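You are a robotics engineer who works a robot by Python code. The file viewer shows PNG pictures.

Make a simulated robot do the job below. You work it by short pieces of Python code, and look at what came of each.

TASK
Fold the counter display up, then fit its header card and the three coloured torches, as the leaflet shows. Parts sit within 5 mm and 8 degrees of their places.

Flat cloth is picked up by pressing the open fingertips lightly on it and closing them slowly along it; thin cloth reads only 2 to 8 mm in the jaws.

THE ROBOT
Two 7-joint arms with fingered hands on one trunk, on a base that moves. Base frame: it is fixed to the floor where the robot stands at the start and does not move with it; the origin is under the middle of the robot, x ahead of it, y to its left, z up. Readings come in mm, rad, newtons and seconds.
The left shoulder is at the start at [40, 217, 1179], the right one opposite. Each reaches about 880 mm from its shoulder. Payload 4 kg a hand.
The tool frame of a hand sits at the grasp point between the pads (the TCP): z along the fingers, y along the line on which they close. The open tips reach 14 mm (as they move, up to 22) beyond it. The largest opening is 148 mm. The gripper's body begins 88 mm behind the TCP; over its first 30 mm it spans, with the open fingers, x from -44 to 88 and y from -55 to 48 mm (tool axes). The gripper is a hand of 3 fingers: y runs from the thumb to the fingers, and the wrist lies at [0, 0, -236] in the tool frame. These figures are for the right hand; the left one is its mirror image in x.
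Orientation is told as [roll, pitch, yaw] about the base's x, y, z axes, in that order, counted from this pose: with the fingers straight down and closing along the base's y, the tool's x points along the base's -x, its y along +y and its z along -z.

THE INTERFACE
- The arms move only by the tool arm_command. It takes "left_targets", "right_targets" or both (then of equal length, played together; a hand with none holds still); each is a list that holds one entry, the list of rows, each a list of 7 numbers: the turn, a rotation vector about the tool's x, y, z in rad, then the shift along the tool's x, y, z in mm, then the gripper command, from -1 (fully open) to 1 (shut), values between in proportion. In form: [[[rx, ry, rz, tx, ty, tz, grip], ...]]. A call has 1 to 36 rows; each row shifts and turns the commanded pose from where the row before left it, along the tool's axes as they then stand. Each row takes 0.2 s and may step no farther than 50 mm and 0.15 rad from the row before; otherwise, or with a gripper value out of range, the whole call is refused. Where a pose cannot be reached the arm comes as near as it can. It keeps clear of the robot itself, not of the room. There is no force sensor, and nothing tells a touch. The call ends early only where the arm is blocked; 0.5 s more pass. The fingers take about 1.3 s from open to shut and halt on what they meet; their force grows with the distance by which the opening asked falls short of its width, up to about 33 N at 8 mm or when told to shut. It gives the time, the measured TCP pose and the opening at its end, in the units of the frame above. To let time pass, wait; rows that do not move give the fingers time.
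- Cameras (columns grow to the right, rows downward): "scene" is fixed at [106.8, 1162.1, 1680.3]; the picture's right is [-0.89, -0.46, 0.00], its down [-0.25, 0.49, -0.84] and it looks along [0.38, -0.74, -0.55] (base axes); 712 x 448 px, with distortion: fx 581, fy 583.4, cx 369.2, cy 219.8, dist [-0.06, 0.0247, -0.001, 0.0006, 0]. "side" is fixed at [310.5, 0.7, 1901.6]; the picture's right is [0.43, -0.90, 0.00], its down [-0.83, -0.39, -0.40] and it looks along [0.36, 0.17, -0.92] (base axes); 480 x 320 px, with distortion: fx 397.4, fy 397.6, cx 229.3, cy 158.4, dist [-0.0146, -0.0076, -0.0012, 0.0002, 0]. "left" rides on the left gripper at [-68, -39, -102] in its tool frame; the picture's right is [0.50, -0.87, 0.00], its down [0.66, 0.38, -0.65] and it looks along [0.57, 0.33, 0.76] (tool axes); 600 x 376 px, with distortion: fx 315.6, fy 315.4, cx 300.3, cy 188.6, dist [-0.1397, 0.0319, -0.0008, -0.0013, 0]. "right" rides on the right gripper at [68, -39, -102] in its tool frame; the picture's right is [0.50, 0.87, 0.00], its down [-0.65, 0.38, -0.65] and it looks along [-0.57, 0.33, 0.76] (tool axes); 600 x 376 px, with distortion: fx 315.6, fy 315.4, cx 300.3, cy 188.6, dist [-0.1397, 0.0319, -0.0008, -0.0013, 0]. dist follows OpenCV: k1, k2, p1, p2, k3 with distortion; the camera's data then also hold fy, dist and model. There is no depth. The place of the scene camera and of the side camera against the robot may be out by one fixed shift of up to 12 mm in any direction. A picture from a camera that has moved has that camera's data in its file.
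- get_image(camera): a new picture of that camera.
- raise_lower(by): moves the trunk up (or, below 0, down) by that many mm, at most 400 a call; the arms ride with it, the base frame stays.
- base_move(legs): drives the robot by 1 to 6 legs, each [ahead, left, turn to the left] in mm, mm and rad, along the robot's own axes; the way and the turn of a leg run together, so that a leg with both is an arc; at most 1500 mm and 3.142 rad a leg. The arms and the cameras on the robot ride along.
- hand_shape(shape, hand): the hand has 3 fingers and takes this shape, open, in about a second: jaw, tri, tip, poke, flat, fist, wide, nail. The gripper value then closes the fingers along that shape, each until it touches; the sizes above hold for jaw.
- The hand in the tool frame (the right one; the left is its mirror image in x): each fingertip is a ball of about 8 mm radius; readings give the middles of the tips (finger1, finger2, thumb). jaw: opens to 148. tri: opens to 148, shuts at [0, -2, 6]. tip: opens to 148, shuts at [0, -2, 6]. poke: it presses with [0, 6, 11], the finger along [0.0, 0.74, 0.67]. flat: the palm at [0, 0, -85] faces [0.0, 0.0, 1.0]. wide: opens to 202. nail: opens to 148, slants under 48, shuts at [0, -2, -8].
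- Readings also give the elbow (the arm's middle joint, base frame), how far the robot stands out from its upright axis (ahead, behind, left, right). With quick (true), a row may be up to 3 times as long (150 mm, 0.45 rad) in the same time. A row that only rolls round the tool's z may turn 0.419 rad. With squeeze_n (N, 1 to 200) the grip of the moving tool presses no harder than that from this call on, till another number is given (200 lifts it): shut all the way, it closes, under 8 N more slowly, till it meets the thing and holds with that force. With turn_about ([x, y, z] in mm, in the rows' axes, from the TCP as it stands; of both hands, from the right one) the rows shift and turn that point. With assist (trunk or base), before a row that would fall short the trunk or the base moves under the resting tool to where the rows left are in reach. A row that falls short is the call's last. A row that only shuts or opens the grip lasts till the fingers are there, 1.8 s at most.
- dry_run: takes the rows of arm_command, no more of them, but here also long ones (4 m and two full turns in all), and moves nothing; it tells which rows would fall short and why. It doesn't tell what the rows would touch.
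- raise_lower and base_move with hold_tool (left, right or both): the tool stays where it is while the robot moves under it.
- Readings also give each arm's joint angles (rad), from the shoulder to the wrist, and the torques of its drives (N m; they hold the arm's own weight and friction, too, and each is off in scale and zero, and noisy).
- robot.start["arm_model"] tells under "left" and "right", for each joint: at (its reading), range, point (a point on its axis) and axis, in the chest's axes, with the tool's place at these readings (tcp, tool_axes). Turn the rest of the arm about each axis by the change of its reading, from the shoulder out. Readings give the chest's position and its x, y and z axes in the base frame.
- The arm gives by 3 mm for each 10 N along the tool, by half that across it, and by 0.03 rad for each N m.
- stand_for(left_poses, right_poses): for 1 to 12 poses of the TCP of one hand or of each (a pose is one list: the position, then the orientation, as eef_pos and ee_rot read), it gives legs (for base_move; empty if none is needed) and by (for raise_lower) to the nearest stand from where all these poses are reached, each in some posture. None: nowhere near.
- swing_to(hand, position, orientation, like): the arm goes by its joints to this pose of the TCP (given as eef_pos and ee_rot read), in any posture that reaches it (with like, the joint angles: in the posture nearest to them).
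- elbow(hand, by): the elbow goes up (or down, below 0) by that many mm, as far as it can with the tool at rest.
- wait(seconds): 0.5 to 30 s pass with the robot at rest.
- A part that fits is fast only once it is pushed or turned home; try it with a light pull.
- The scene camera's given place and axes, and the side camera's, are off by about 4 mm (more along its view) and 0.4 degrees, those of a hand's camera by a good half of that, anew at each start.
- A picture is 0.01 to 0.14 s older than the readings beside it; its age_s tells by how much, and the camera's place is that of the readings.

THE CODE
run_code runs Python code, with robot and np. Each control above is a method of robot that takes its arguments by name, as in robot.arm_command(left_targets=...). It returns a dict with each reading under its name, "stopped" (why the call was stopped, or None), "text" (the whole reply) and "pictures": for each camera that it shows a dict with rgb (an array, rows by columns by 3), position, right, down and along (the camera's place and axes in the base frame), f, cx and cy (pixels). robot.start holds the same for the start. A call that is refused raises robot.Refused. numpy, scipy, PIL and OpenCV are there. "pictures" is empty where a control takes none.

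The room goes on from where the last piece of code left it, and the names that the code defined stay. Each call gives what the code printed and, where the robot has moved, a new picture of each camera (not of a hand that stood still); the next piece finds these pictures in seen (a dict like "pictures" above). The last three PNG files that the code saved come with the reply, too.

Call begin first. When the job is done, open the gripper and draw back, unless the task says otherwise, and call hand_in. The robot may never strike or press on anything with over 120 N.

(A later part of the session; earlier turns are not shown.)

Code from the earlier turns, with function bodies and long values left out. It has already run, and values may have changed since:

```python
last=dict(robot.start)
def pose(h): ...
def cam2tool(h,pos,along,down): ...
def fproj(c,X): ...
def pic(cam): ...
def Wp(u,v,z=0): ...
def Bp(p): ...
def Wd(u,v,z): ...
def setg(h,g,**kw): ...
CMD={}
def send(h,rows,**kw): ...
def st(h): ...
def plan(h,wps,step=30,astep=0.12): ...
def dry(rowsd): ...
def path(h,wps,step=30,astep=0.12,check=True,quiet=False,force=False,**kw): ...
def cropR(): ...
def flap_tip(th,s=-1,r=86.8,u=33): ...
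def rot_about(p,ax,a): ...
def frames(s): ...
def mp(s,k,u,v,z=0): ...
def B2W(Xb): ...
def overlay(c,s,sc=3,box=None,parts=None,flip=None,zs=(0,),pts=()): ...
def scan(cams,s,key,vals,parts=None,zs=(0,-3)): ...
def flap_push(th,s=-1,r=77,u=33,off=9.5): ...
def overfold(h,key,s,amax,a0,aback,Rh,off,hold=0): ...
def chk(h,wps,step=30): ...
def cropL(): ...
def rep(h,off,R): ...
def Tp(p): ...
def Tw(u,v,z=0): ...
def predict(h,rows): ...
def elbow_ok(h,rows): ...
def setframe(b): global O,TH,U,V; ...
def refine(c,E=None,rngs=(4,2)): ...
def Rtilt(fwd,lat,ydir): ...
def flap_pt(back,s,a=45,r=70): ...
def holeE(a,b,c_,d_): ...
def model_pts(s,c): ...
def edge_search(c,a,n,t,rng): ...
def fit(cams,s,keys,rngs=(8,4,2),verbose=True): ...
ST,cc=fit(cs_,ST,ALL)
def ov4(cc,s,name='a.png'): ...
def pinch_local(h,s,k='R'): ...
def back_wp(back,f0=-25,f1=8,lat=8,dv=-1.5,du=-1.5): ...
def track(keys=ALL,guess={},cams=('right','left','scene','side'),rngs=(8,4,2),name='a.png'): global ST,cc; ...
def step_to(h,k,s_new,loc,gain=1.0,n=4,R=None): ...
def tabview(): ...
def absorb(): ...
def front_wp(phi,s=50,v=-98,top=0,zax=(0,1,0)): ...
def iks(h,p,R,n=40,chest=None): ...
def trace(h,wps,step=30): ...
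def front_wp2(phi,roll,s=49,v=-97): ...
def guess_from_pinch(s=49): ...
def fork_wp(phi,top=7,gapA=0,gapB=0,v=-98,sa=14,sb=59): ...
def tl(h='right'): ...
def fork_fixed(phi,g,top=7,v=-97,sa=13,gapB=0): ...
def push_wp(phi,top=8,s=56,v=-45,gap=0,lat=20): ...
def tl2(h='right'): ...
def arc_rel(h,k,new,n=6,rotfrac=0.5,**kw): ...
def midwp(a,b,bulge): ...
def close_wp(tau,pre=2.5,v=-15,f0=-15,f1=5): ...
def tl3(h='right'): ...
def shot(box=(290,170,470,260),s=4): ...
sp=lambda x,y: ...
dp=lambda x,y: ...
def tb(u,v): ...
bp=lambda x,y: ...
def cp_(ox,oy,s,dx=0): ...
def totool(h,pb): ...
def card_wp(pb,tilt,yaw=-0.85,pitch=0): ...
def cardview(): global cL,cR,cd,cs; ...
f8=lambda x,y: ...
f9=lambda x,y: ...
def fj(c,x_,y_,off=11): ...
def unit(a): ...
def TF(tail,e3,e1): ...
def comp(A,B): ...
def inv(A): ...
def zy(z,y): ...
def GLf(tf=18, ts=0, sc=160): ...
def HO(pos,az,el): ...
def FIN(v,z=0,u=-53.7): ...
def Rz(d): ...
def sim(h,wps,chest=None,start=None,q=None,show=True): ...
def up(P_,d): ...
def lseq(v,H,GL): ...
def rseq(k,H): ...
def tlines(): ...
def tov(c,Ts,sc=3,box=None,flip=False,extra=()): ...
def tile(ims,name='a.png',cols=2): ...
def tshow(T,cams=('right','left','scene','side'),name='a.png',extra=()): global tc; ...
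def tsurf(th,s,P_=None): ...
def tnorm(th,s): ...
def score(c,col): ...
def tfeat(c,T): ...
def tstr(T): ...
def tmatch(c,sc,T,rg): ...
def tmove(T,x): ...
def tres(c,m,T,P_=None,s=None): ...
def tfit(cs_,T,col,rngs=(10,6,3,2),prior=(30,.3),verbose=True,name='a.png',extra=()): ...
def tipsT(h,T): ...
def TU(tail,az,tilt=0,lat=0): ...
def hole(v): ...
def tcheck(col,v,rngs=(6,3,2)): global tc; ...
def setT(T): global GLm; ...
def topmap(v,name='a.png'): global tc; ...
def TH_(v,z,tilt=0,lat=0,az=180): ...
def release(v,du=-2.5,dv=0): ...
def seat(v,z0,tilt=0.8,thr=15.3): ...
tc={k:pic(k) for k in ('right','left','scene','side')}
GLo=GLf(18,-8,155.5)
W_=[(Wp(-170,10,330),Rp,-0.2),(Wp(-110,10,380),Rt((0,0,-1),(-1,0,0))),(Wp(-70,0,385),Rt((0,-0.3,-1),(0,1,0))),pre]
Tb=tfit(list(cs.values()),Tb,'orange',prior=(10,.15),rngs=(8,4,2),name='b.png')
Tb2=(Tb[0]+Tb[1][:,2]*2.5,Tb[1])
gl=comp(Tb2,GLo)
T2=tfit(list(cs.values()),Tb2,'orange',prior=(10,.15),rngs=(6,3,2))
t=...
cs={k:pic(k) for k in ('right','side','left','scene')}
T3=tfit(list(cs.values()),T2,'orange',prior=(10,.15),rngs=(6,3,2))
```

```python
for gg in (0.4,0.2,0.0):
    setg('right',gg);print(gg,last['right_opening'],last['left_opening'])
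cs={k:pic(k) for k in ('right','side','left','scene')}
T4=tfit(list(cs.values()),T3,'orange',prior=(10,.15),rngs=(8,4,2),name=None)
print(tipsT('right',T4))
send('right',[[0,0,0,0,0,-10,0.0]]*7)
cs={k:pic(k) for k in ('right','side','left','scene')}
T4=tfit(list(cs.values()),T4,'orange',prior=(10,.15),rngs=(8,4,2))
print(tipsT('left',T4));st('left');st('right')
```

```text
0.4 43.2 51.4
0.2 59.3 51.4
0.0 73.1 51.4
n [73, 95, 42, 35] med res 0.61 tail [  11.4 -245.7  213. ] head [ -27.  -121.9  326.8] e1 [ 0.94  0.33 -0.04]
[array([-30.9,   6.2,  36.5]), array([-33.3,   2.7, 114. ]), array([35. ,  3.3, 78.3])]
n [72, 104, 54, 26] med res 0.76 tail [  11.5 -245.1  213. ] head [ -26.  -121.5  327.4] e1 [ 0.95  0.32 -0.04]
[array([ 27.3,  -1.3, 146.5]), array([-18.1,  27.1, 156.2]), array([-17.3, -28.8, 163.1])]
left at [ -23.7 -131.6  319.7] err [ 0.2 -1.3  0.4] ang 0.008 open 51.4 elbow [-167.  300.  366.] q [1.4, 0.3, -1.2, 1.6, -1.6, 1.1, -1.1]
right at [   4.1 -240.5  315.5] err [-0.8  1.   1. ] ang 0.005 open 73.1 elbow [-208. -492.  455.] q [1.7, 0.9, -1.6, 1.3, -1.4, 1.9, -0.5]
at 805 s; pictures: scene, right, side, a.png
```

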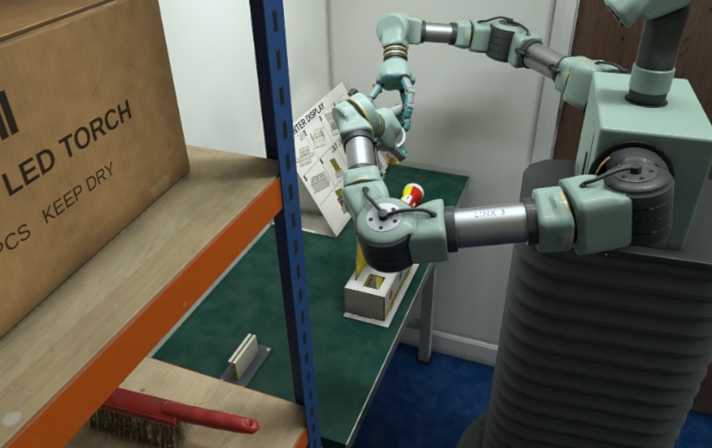

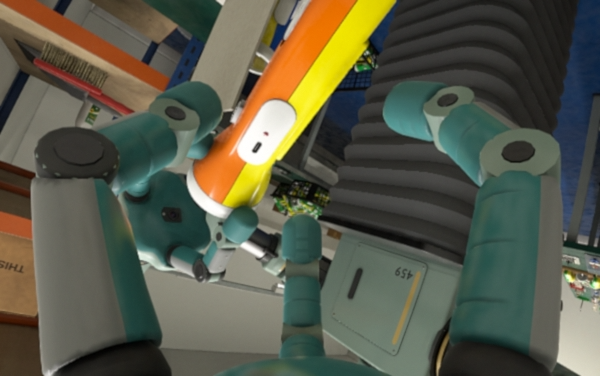

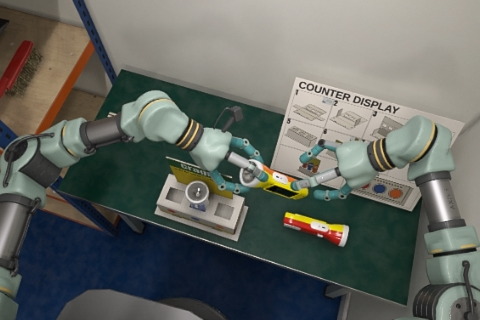

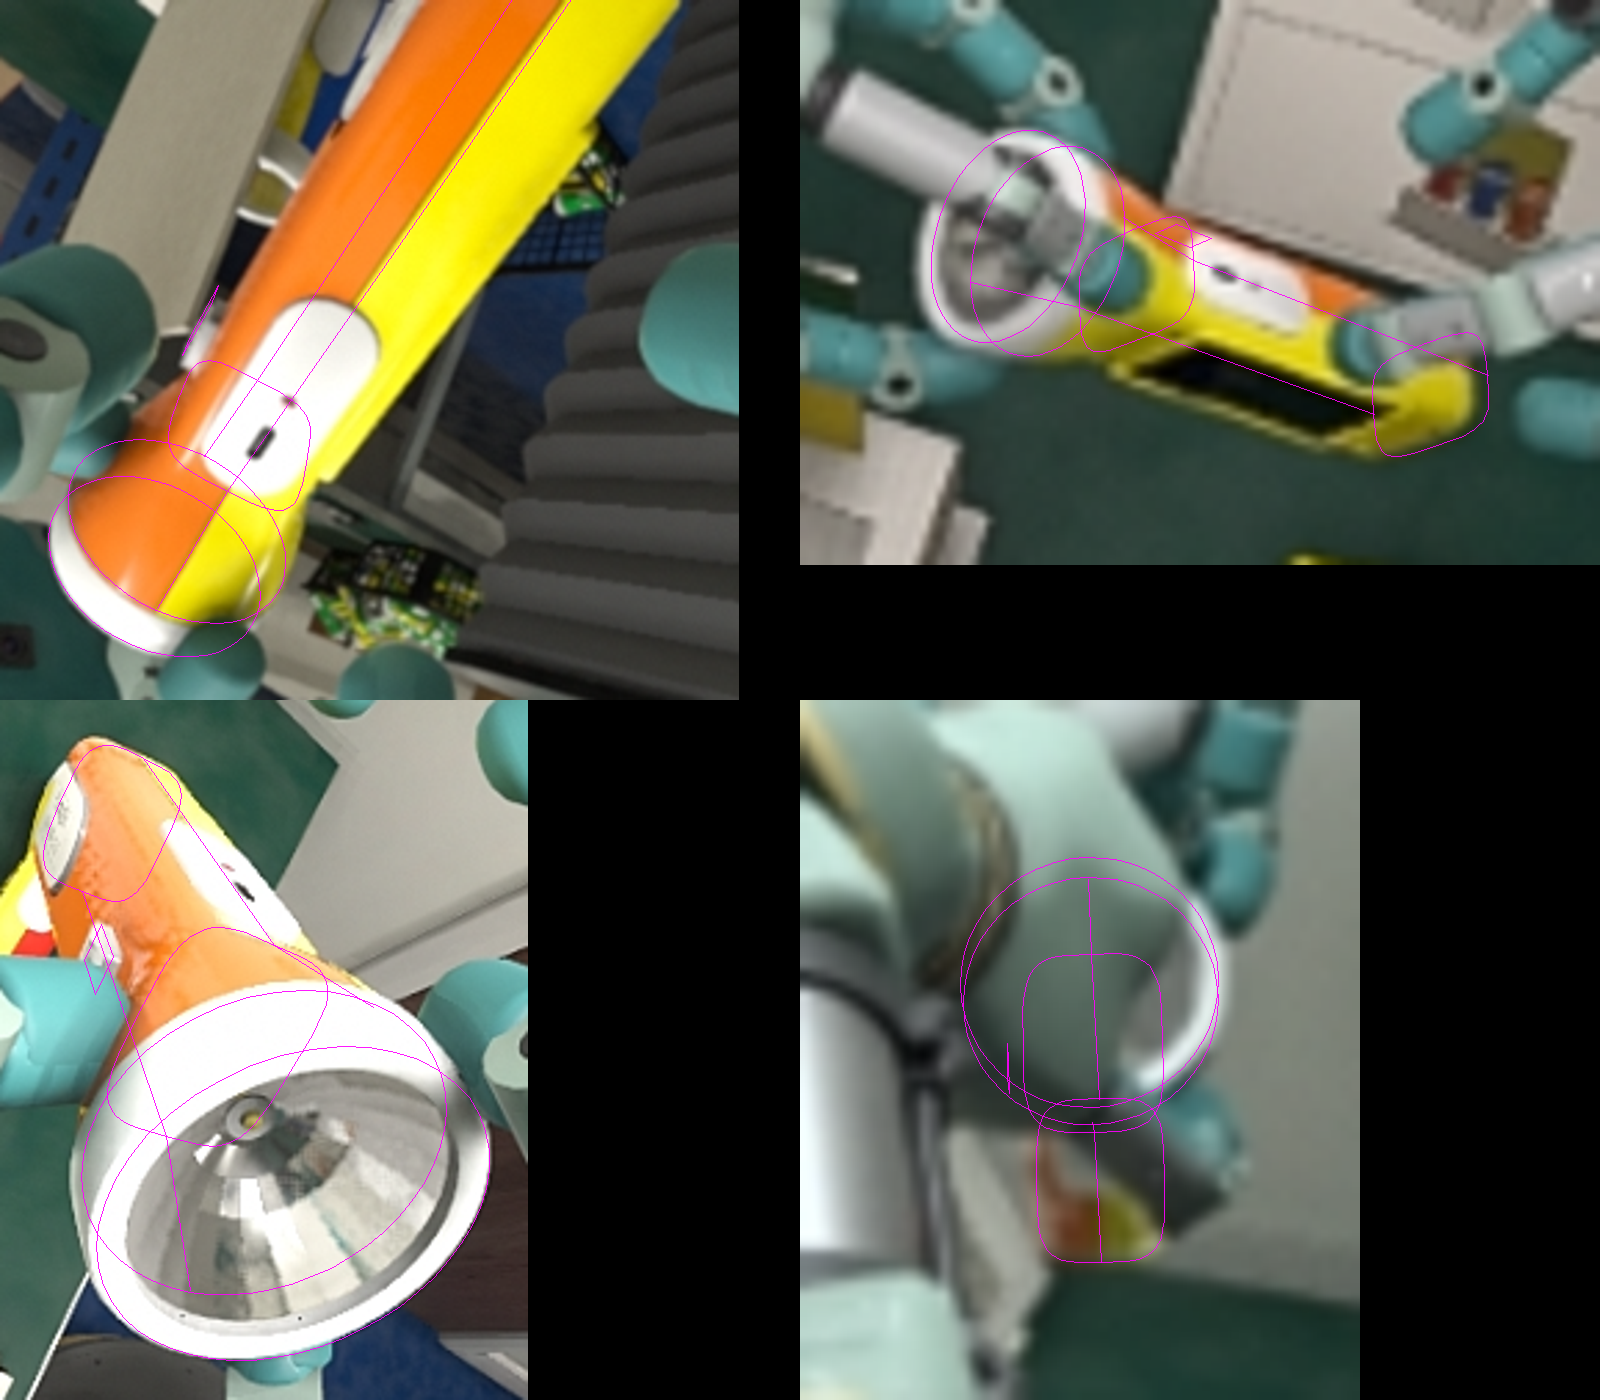

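```python
GLm=comp(inv(T4),CMD['left'])
W_=[comp(T,GLm) for T in (up(T4,(-110,10,0)),TU((-160,-90,160),25),TU((-160,-80,150),75),TU((-150,-75,140),125),TU((-140,-72,120),180,4))]
sim('left',W_+[comp(TH_(-70.5,85,4),GLm),comp(TH_(-70.5,0,0),GLm)])
path('left',W_,step=15,astep=0.09)
cp=Wp(-20,-330,220);PV=cam2tool('right',cp,Wp(-56,-70,90)-cp,Wd(0,0,1))
print(Bp(PV[0]),PV[1].round(2))
sim('right',[PV])
```

```text
[-134. -120.  319.] q [1.3, 0.4, -1.2, 2.0, -1.8, 1.0, -0.7] m 0.47 e 0 elbow [-179.  319.  358.] cl 155
   [-161.  -90.  320.] q [1.8, 0.2, -1.5, 1.7, -1.6, 1.7, -0.6] m 0.50 e 0 elbow [-151.  218.  518.] cl 160
   [-160.  -81.  310.] q [1.8, 0.2, -1.5, 2.0, -1.9, 1.6, 0.5] m 0.50 e 0 elbow [-155.  246.  512.] cl 209
   [-150.  -76.  300.] q [1.8, 0.1, -1.5, 2.1, -2.2, 1.8, 1.4] m 0.42 e 0 elbow [-152.  212.  526.] cl 212
   [-151.  -72.  280.] q [1.8, -0.0, -1.6, 2.0, -2.3, 2.1, 2.3] m 0.35 e 0 elbow [-149.  143.  523.] cl 256
   [-66. -71. 245.] q [1.8, -0.0, -1.7, 1.8, -2.4, 2.0, 2.1] m 0.37 e 0 elbow [-142.  154.  494.] cl 295
   [-53. -71. 160.] q [1.6, -0.0, -1.7, 1.6, -2.4, 1.9, 2.1] m 0.37 e 0 elbow [-137.  151.  432.] cl 295
left at [-151.1  -72.3  283. ] err [-0.6 -0.2  2.9] ang 0.002 open 51.4 elbow [-156.  169.  512.] q [1.8, -0.1, -1.5, 2.0, -2.4, 2.2, 2.2]
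[ -36.01 -217.78  156.73] [[-0.28 -0.95 -0.1 ]
 [-0.9   0.23  0.37]
 [-0.33  0.19 -0.92]]
   [ -36. -218.  157.] q [1.5, 0.9, -1.7, 1.8, -1.7, 1.4, 0.8] m 0.74 e 0 elbow [-214. -529.  415.] cl -535
at 816 s; pictures: scene, left, side
```

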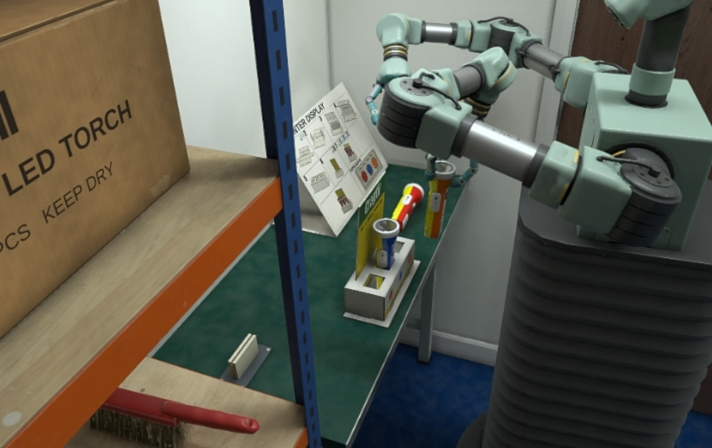

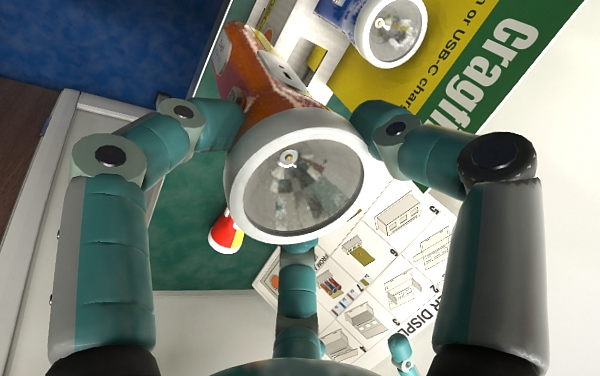

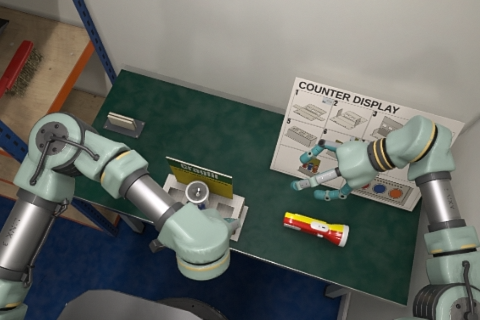

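```python
cp=Wp(-45,-322,235);PV=cam2tool('right',cp,Wp(-56,-70,95)-cp,Wd(0,0,1))
print(Bp(PV[0]));sim('right',[PV])
tp=[Bp(PV[0]+PV[1]@np.array(t)).round() for t in ([71,41,6],[-71,41,6],[0,-82,6])];print(tp)
path('right',[(Wp(-20,-240,260),None,-0.5),(*PV,-1)],step=20,astep=0.1)
track(['du','dv','yaw'],rngs=(4,3,2),name='b.png');print({k:round(float(ST[k]),2) for k in ('du','dv','yaw')})
```

```text
[ -50.28 -211.85  166.5 ]
   [ -50. -212.  166.] q [1.6, 1.0, -1.7, 1.9, -1.8, 1.4, 1.0] m 0.62 e 0 elbow [-217. -532.  424.] cl -540
[array([-120., -251.,  147.]), array([ -54., -133.,  189.]), array([  22., -245.,  147.])]
right elbow would go to [-232.44 -546.18  422.09]
Traceback (most recent call last):
  File "code170", line 4, in <module>
    path('right',[(Wp(-20,-240,260),None,-0.5),(*PV,-1)],step=20,astep=0.1)
    ~~~~^^^^^^^^^^^^^^^^^^^^^^^^^^^^^^^^^^^^^^^^^^^^^^^^^^^^^^^^^^^^^^^^^^^
  File "code25", line 21, in path
    if check and not force and not elbow_ok(h,rows): raise RuntimeError('elbow')
                                                     ^^^^^^^^^^^^^^^^^^^^^^^^^^^
RuntimeError: elbow
at 816 s; pictures: none, as the robot has not moved
```

```python
best=[]
for cp_ in [(-30,-320,235),(-40,-315,240),(-45,-312,225),(-20,-325,225),(-50,-310,240)]:
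    cp=Wp(*cp_);PV=cam2tool('right',cp,Wp(-56,-70,90)-cp,Wd(0,0,1))
    for mid in [None,Wp(-20,-210,250),Wp(0,-210,230)]:
        W_=([(mid,None,-0.5)] if mid is not None else [])+[(*PV,-1)]
        rows=plan('right',W_,20,0.1);E=np.array([a[0] for a in predict('right',rows)])
        print(cp_,None if mid is None else Bp(mid).round(),E[:,1].min().round(),E[-1].round(),Bp(PV[0]+PV[1]@np.array([-71,41,6])).round())
```

```text
(-30, -320, 235) None -535.0 [-208. -524.  424.] [ -50. -133.  186.]
(-30, -320, 235) [ -20. -210.  250.] -535.0 [-208. -524.  425.] [ -50. -133.  186.]
(-30, -320, 235) [   0. -210.  230.] -530.0 [-208. -524.  426.] [ -50. -133.  186.]
(-40, -315, 240) None -537.0 [-207. -523.  428.] [ -53. -128.  186.]
(-40, -315, 240) [ -20. -210.  250.] -536.0 [-207. -523.  428.] [ -53. -128.  186.]
(-40, -315, 240) [   0. -210.  230.] -531.0 [-207. -523.  428.] [ -53. -128.  186.]
(-45, -312, 225) None -538.0 [-211. -526.  419.] [ -54. -123.  179.]
(-45, -312, 225) [ -20. -210.  250.] -537.0 [-210. -526.  419.] [ -54. -123.  179.]
(-45, -312, 225) [   0. -210.  230.] -533.0 [-210. -526.  419.] [ -54. -123.  179.]
(-20, -325, 225) None -534.0 [-210. -525.  418.] [ -47. -137.  184.]
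(-20, -325, 225) [ -20. -210.  250.] -533.0 [-210. -525.  419.] [ -47. -137.  184.]
(-20, -325, 225) [   0. -210.  230.] -529.0 [-210. -525.  419.] [ -47. -137.  184.]
(-50, -310, 240) None -538.0 [-207. -522.  428.] [ -55. -123.  184.]
(-50, -310, 240) [ -20. -210.  250.] -537.0 [-207. -522.  429.] [ -55. -123.  184.]
(-50, -310, 240) [   0. -210.  230.] -532.0 [-207. -522.  429.] [ -55. -123.  184.]
at 816 s; pictures: none, as the robot has not moved
```

```python
cp=Wp(-30,-325,228);PV=cam2tool('right',cp,Wp(-56,-70,90)-cp,Wd(0,0,1))
path('right',[(Wp(0,-210,230),None,-0.25),(*PV,-0.25)],step=20,astep=0.1)
track(['du','dv','yaw'],rngs=(4,3,2),name='b.png');print({k:round(float(ST[k]),2) for k in ('du','dv','yaw')})
T5=tfit(list(cc.values()) if isinstance(cc,dict) else cc,comp(CMD['left'],inv(GLm)),'orange',rngs=(8,4,2),prior=(6,.1))
print(tstr(comp(CMD['left'],inv(GLm))))
```

```text
right at [ -40.3 -215.4  160.9] err [ 1.4 -0.9 -0. ] ang 0.006 open 91.9 elbow [-220. -509.  422.] q [1.5, 1.0, -1.7, 1.8, -1.8, 1.4, 0.9]
{'du': -0.3, 'dv': -0.0, 'yaw': 0.1}
{'right': ['base:49/49', 'top:80/98', 'R:41/42'], 'left': ['base:9/9', 'top:30/49', 'front:0/2'], 'scene': ['base:104/104', 'top:124/124', 'front:23/27', 'L:5/5'], 'side': ['base:39/47', 'top:60/66', 'front:1/13']}
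{'du': -0.25, 'dv': -0.0, 'yaw': 0.14}
n [66, 44, 79, 0] med res 0.31 tail [-142.4  -73.6  125.7] head [-155.2  -73.   297.7] e1 [-1.   -0.01 -0.07]
tail [-140.  -72.  120.] head [-152.   -72.   292.1] e1 [-1.   -0.   -0.07]
at 820 s; pictures: scene, right, side, b.png, a.png
```

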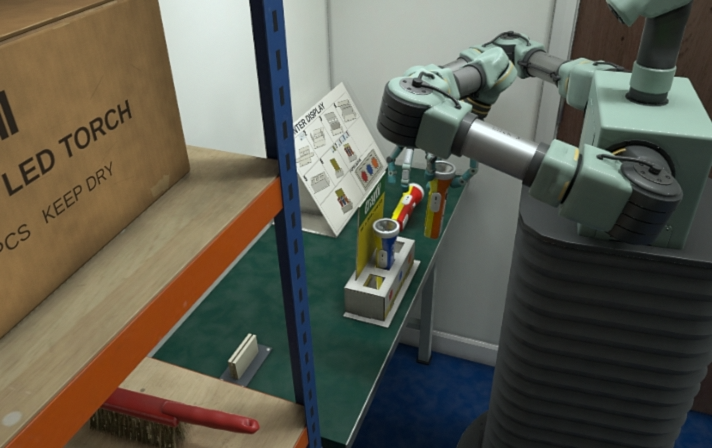

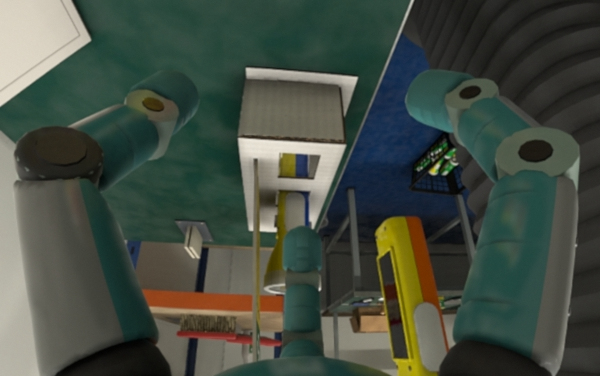

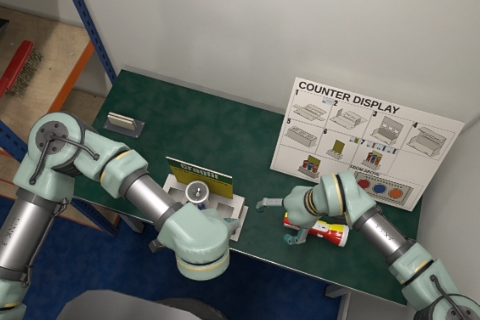

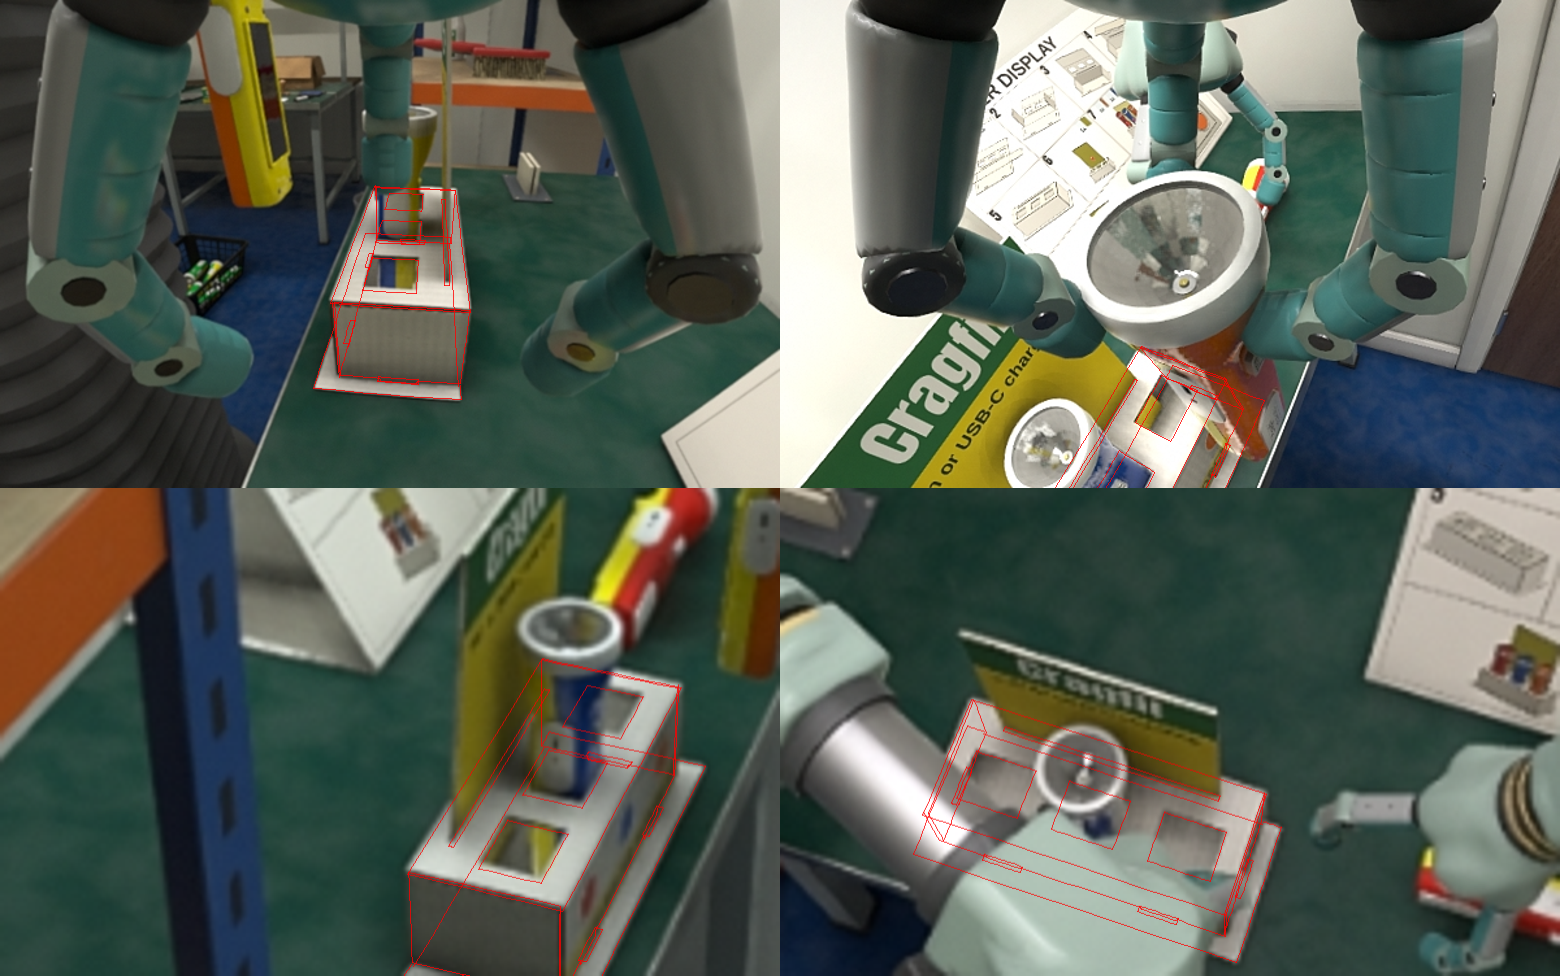

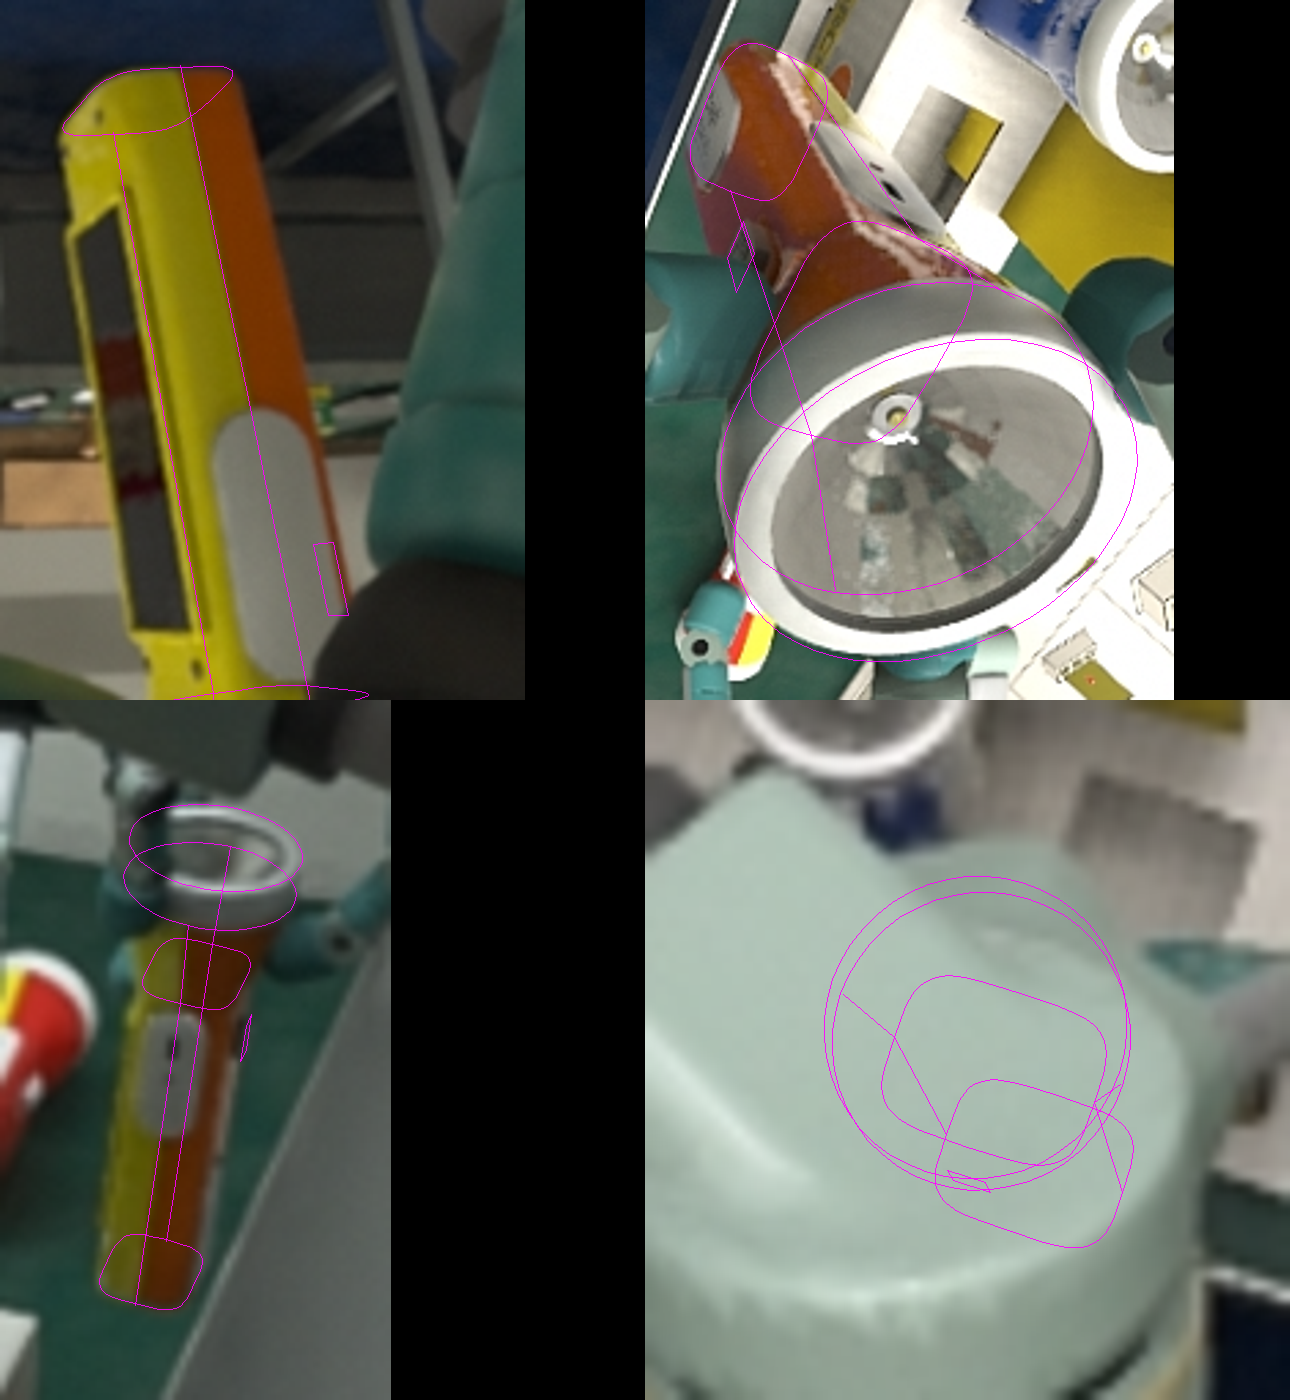

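```python
GLm=comp(inv(T5),pose('left'))
v=-70.5
path('left',[comp(TU((-90,v,95),180,4),GLm),comp(TH_(v,85,4),GLm)],step=8,astep=0.03)
T6=tcheck('orange',v);print(tstr(TH_(v,85,4)),last['left_joint torques'])
topmap(v,'b.png')
```

```text
left at [-63.1 -69.2 242.8] err [0.1 0.3 0.4] ang 0.002 open 51.4 elbow [-149.  182.  487.] q [1.7, -0.0, -1.6, 1.8, -2.4, 2.0, 2.0]
n [40, 17, 55, 0] med res 0.58 tail [-54.8 -73.3  89.5] head [-68.3 -67.7 261.4] e1 [-1.    0.05 -0.08]
tail [-55.  -70.5  85. ] head [-67.  -70.5 257.1] e1 [-1.    0.   -0.07] [16.48, 1.77, 6.42, -0.48, -0.39, -0.13, 0.05]
at 823 s; pictures: scene, left, side, a.png, b.png
```

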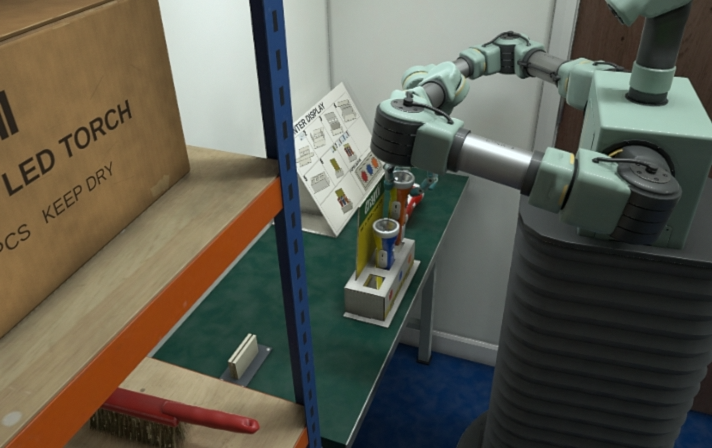

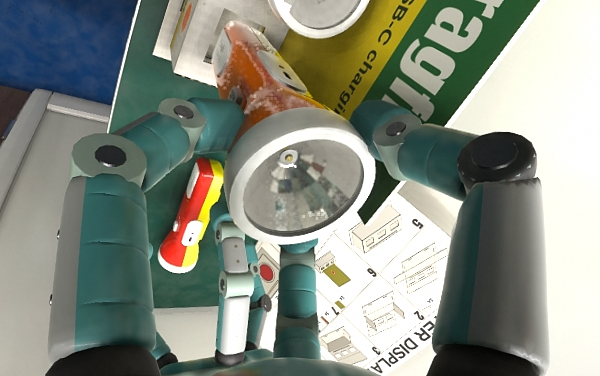

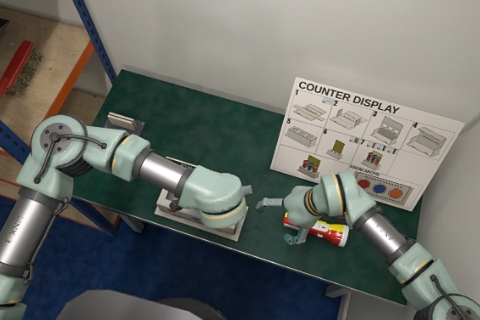

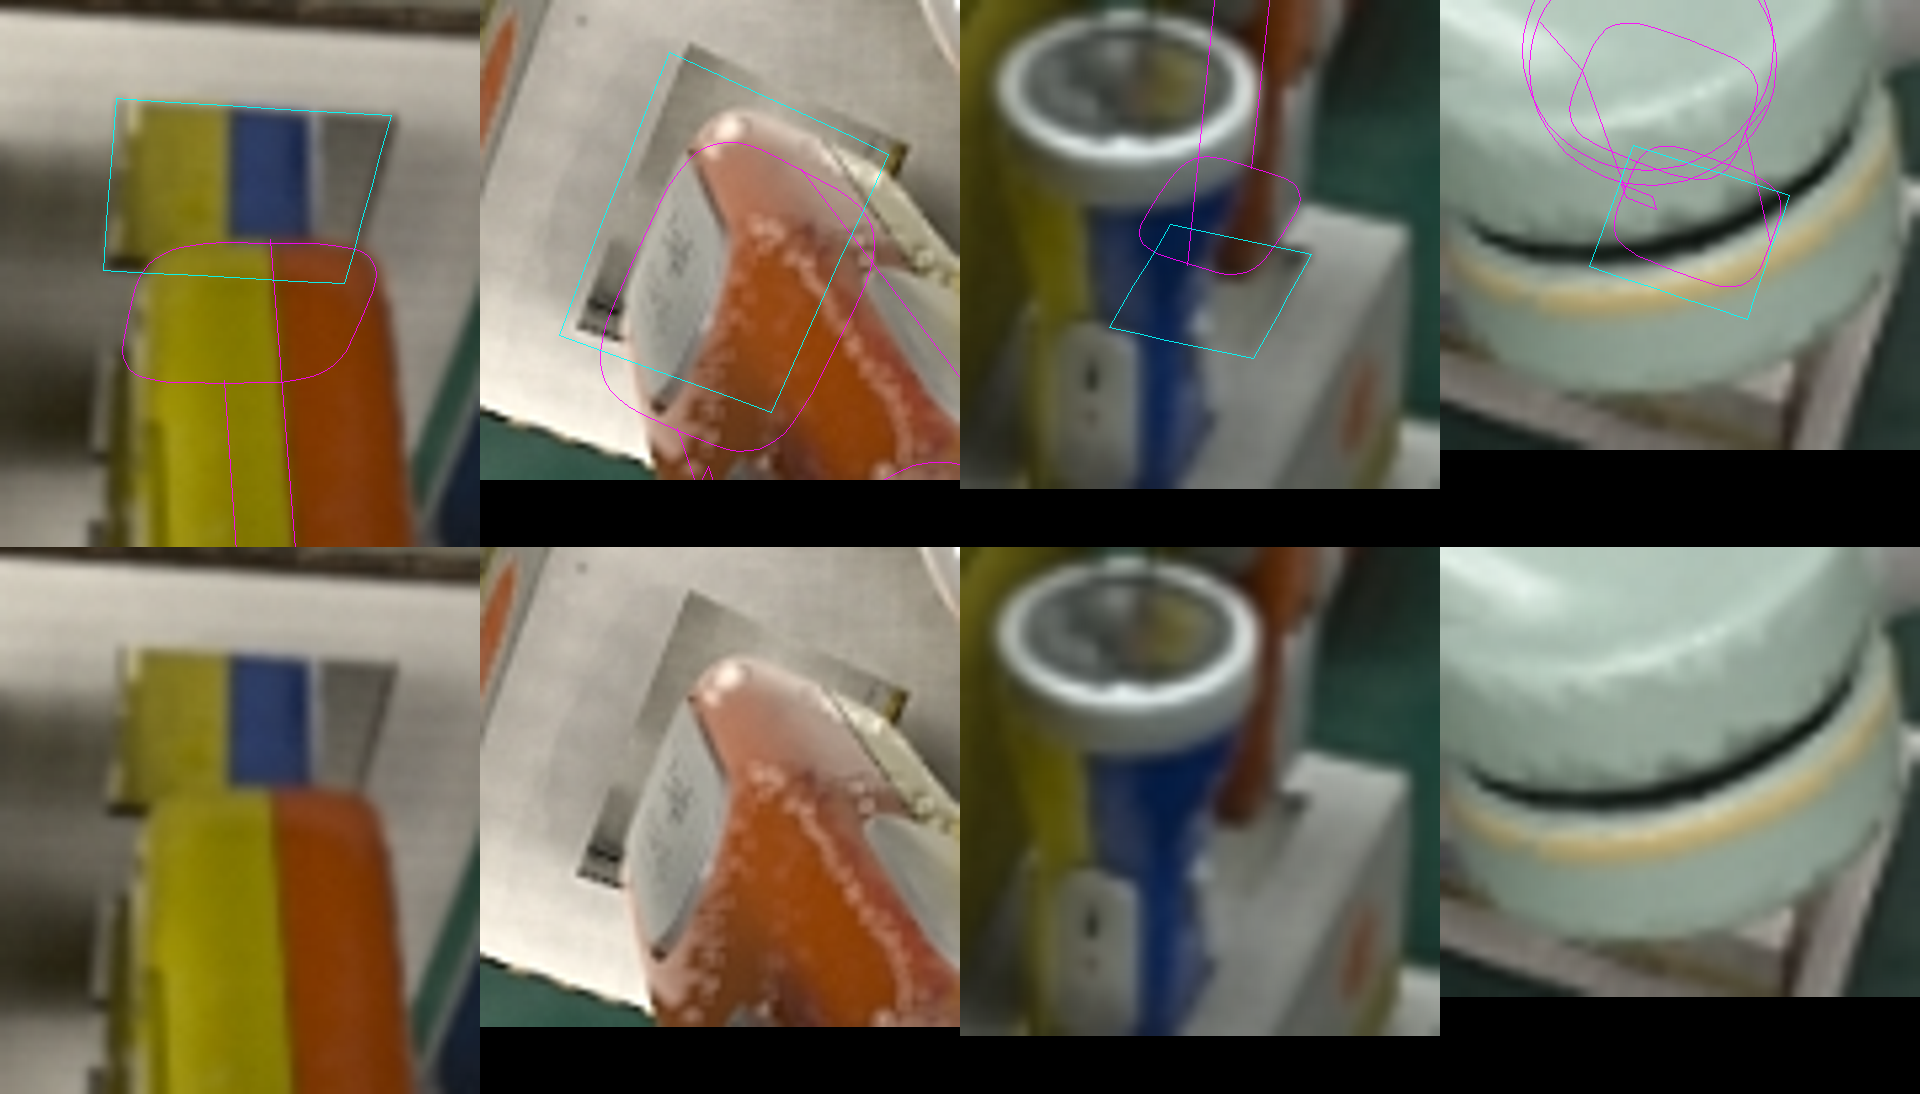

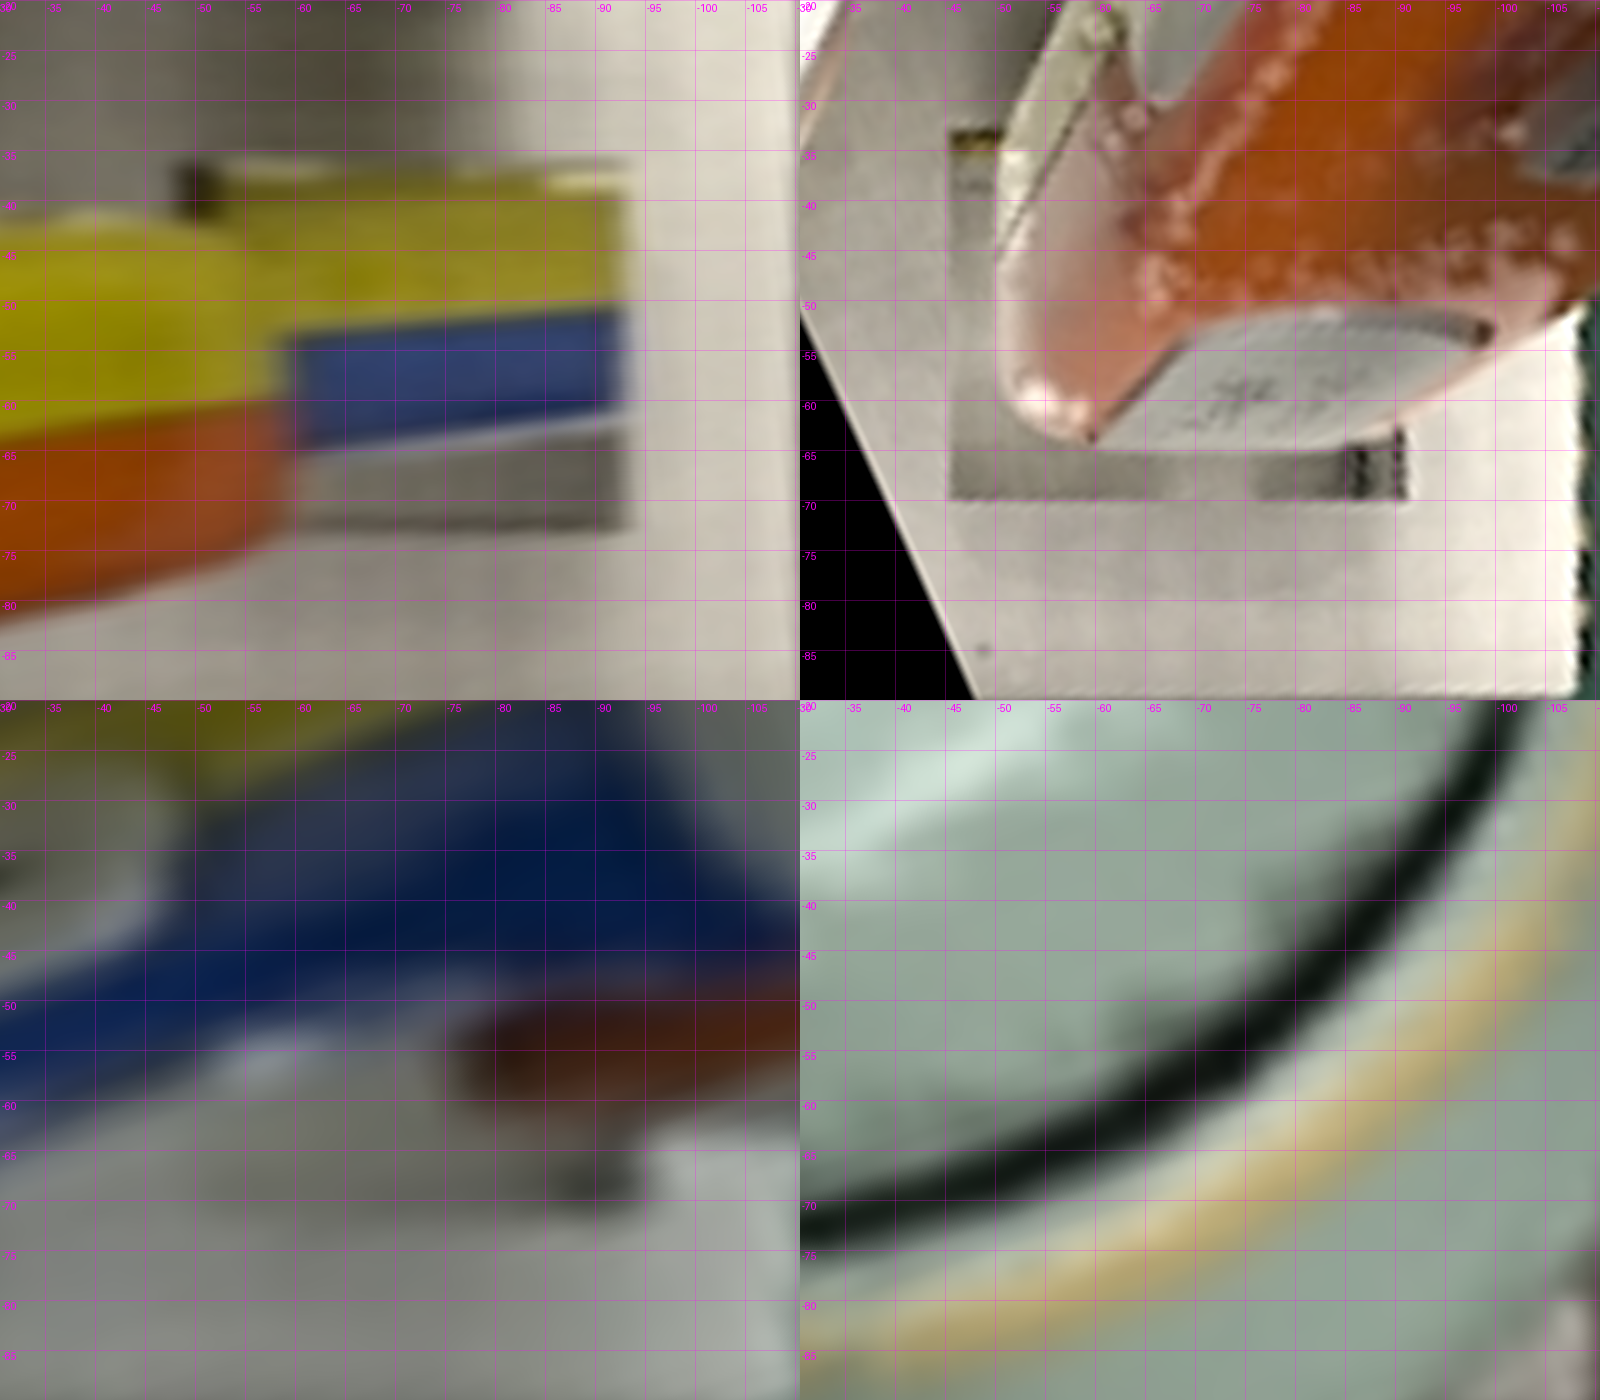

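```python
setT(TU((-55.8,-70.3,87.3),180,4.2,0))
path('left',[comp(TH_(v,74,3.5),GLm)],step=3,astep=0.02)
print(last['left_joint torques'])
topmap(v,'b.png')
print({k:Bp(c['position']).round(1) for k,c in tc.items()})
def holeview(v,cams=('right','left'),name='a.png',zs=(60,100)):
    ims=[]
    for k in cams:
        c=tc[k];uv=fproj(c,np.vstack([hole(v),Wp(-54,v,zs[1]),Wp(-54,v,zs[0])]));x0,y0=np.maximum(uv.min(0)-14,0).astype(int);x1,y1=np.minimum(uv.max(0)+14,c['rgb'].shape[1::-1]).astype(int)
        if x1-x0<10 or y1-y0<10: continue
        ims.append(tov(c,[],min(700/(y1-y0),700/(x1-x0)),(x0,y0,x1,y1)))
    tile(ims,name,cols=len(ims))
holeview(v)
```

```text
left at [-62.2 -68.7 229.3] err [-2.6  1.   0.2] ang 0.007 open 51.4 elbow [-147.  182.  475.] q [1.7, -0.0, -1.6, 1.7, -2.4, 2.0, 2.0]
[16.58, 1.4, 6.17, -0.79, -0.45, -0.26, -0.02]
{'right': array([ -31.7, -325.4,  229.3]), 'left': array([-131.4,  -11.8,  322.7]), 'scene': array([-396.9,  994.3,  875.6]), 'side': array([-333.4, -178.7, 1098.8])}
at 824 s; pictures: scene, left, side, b.png, a.png
```

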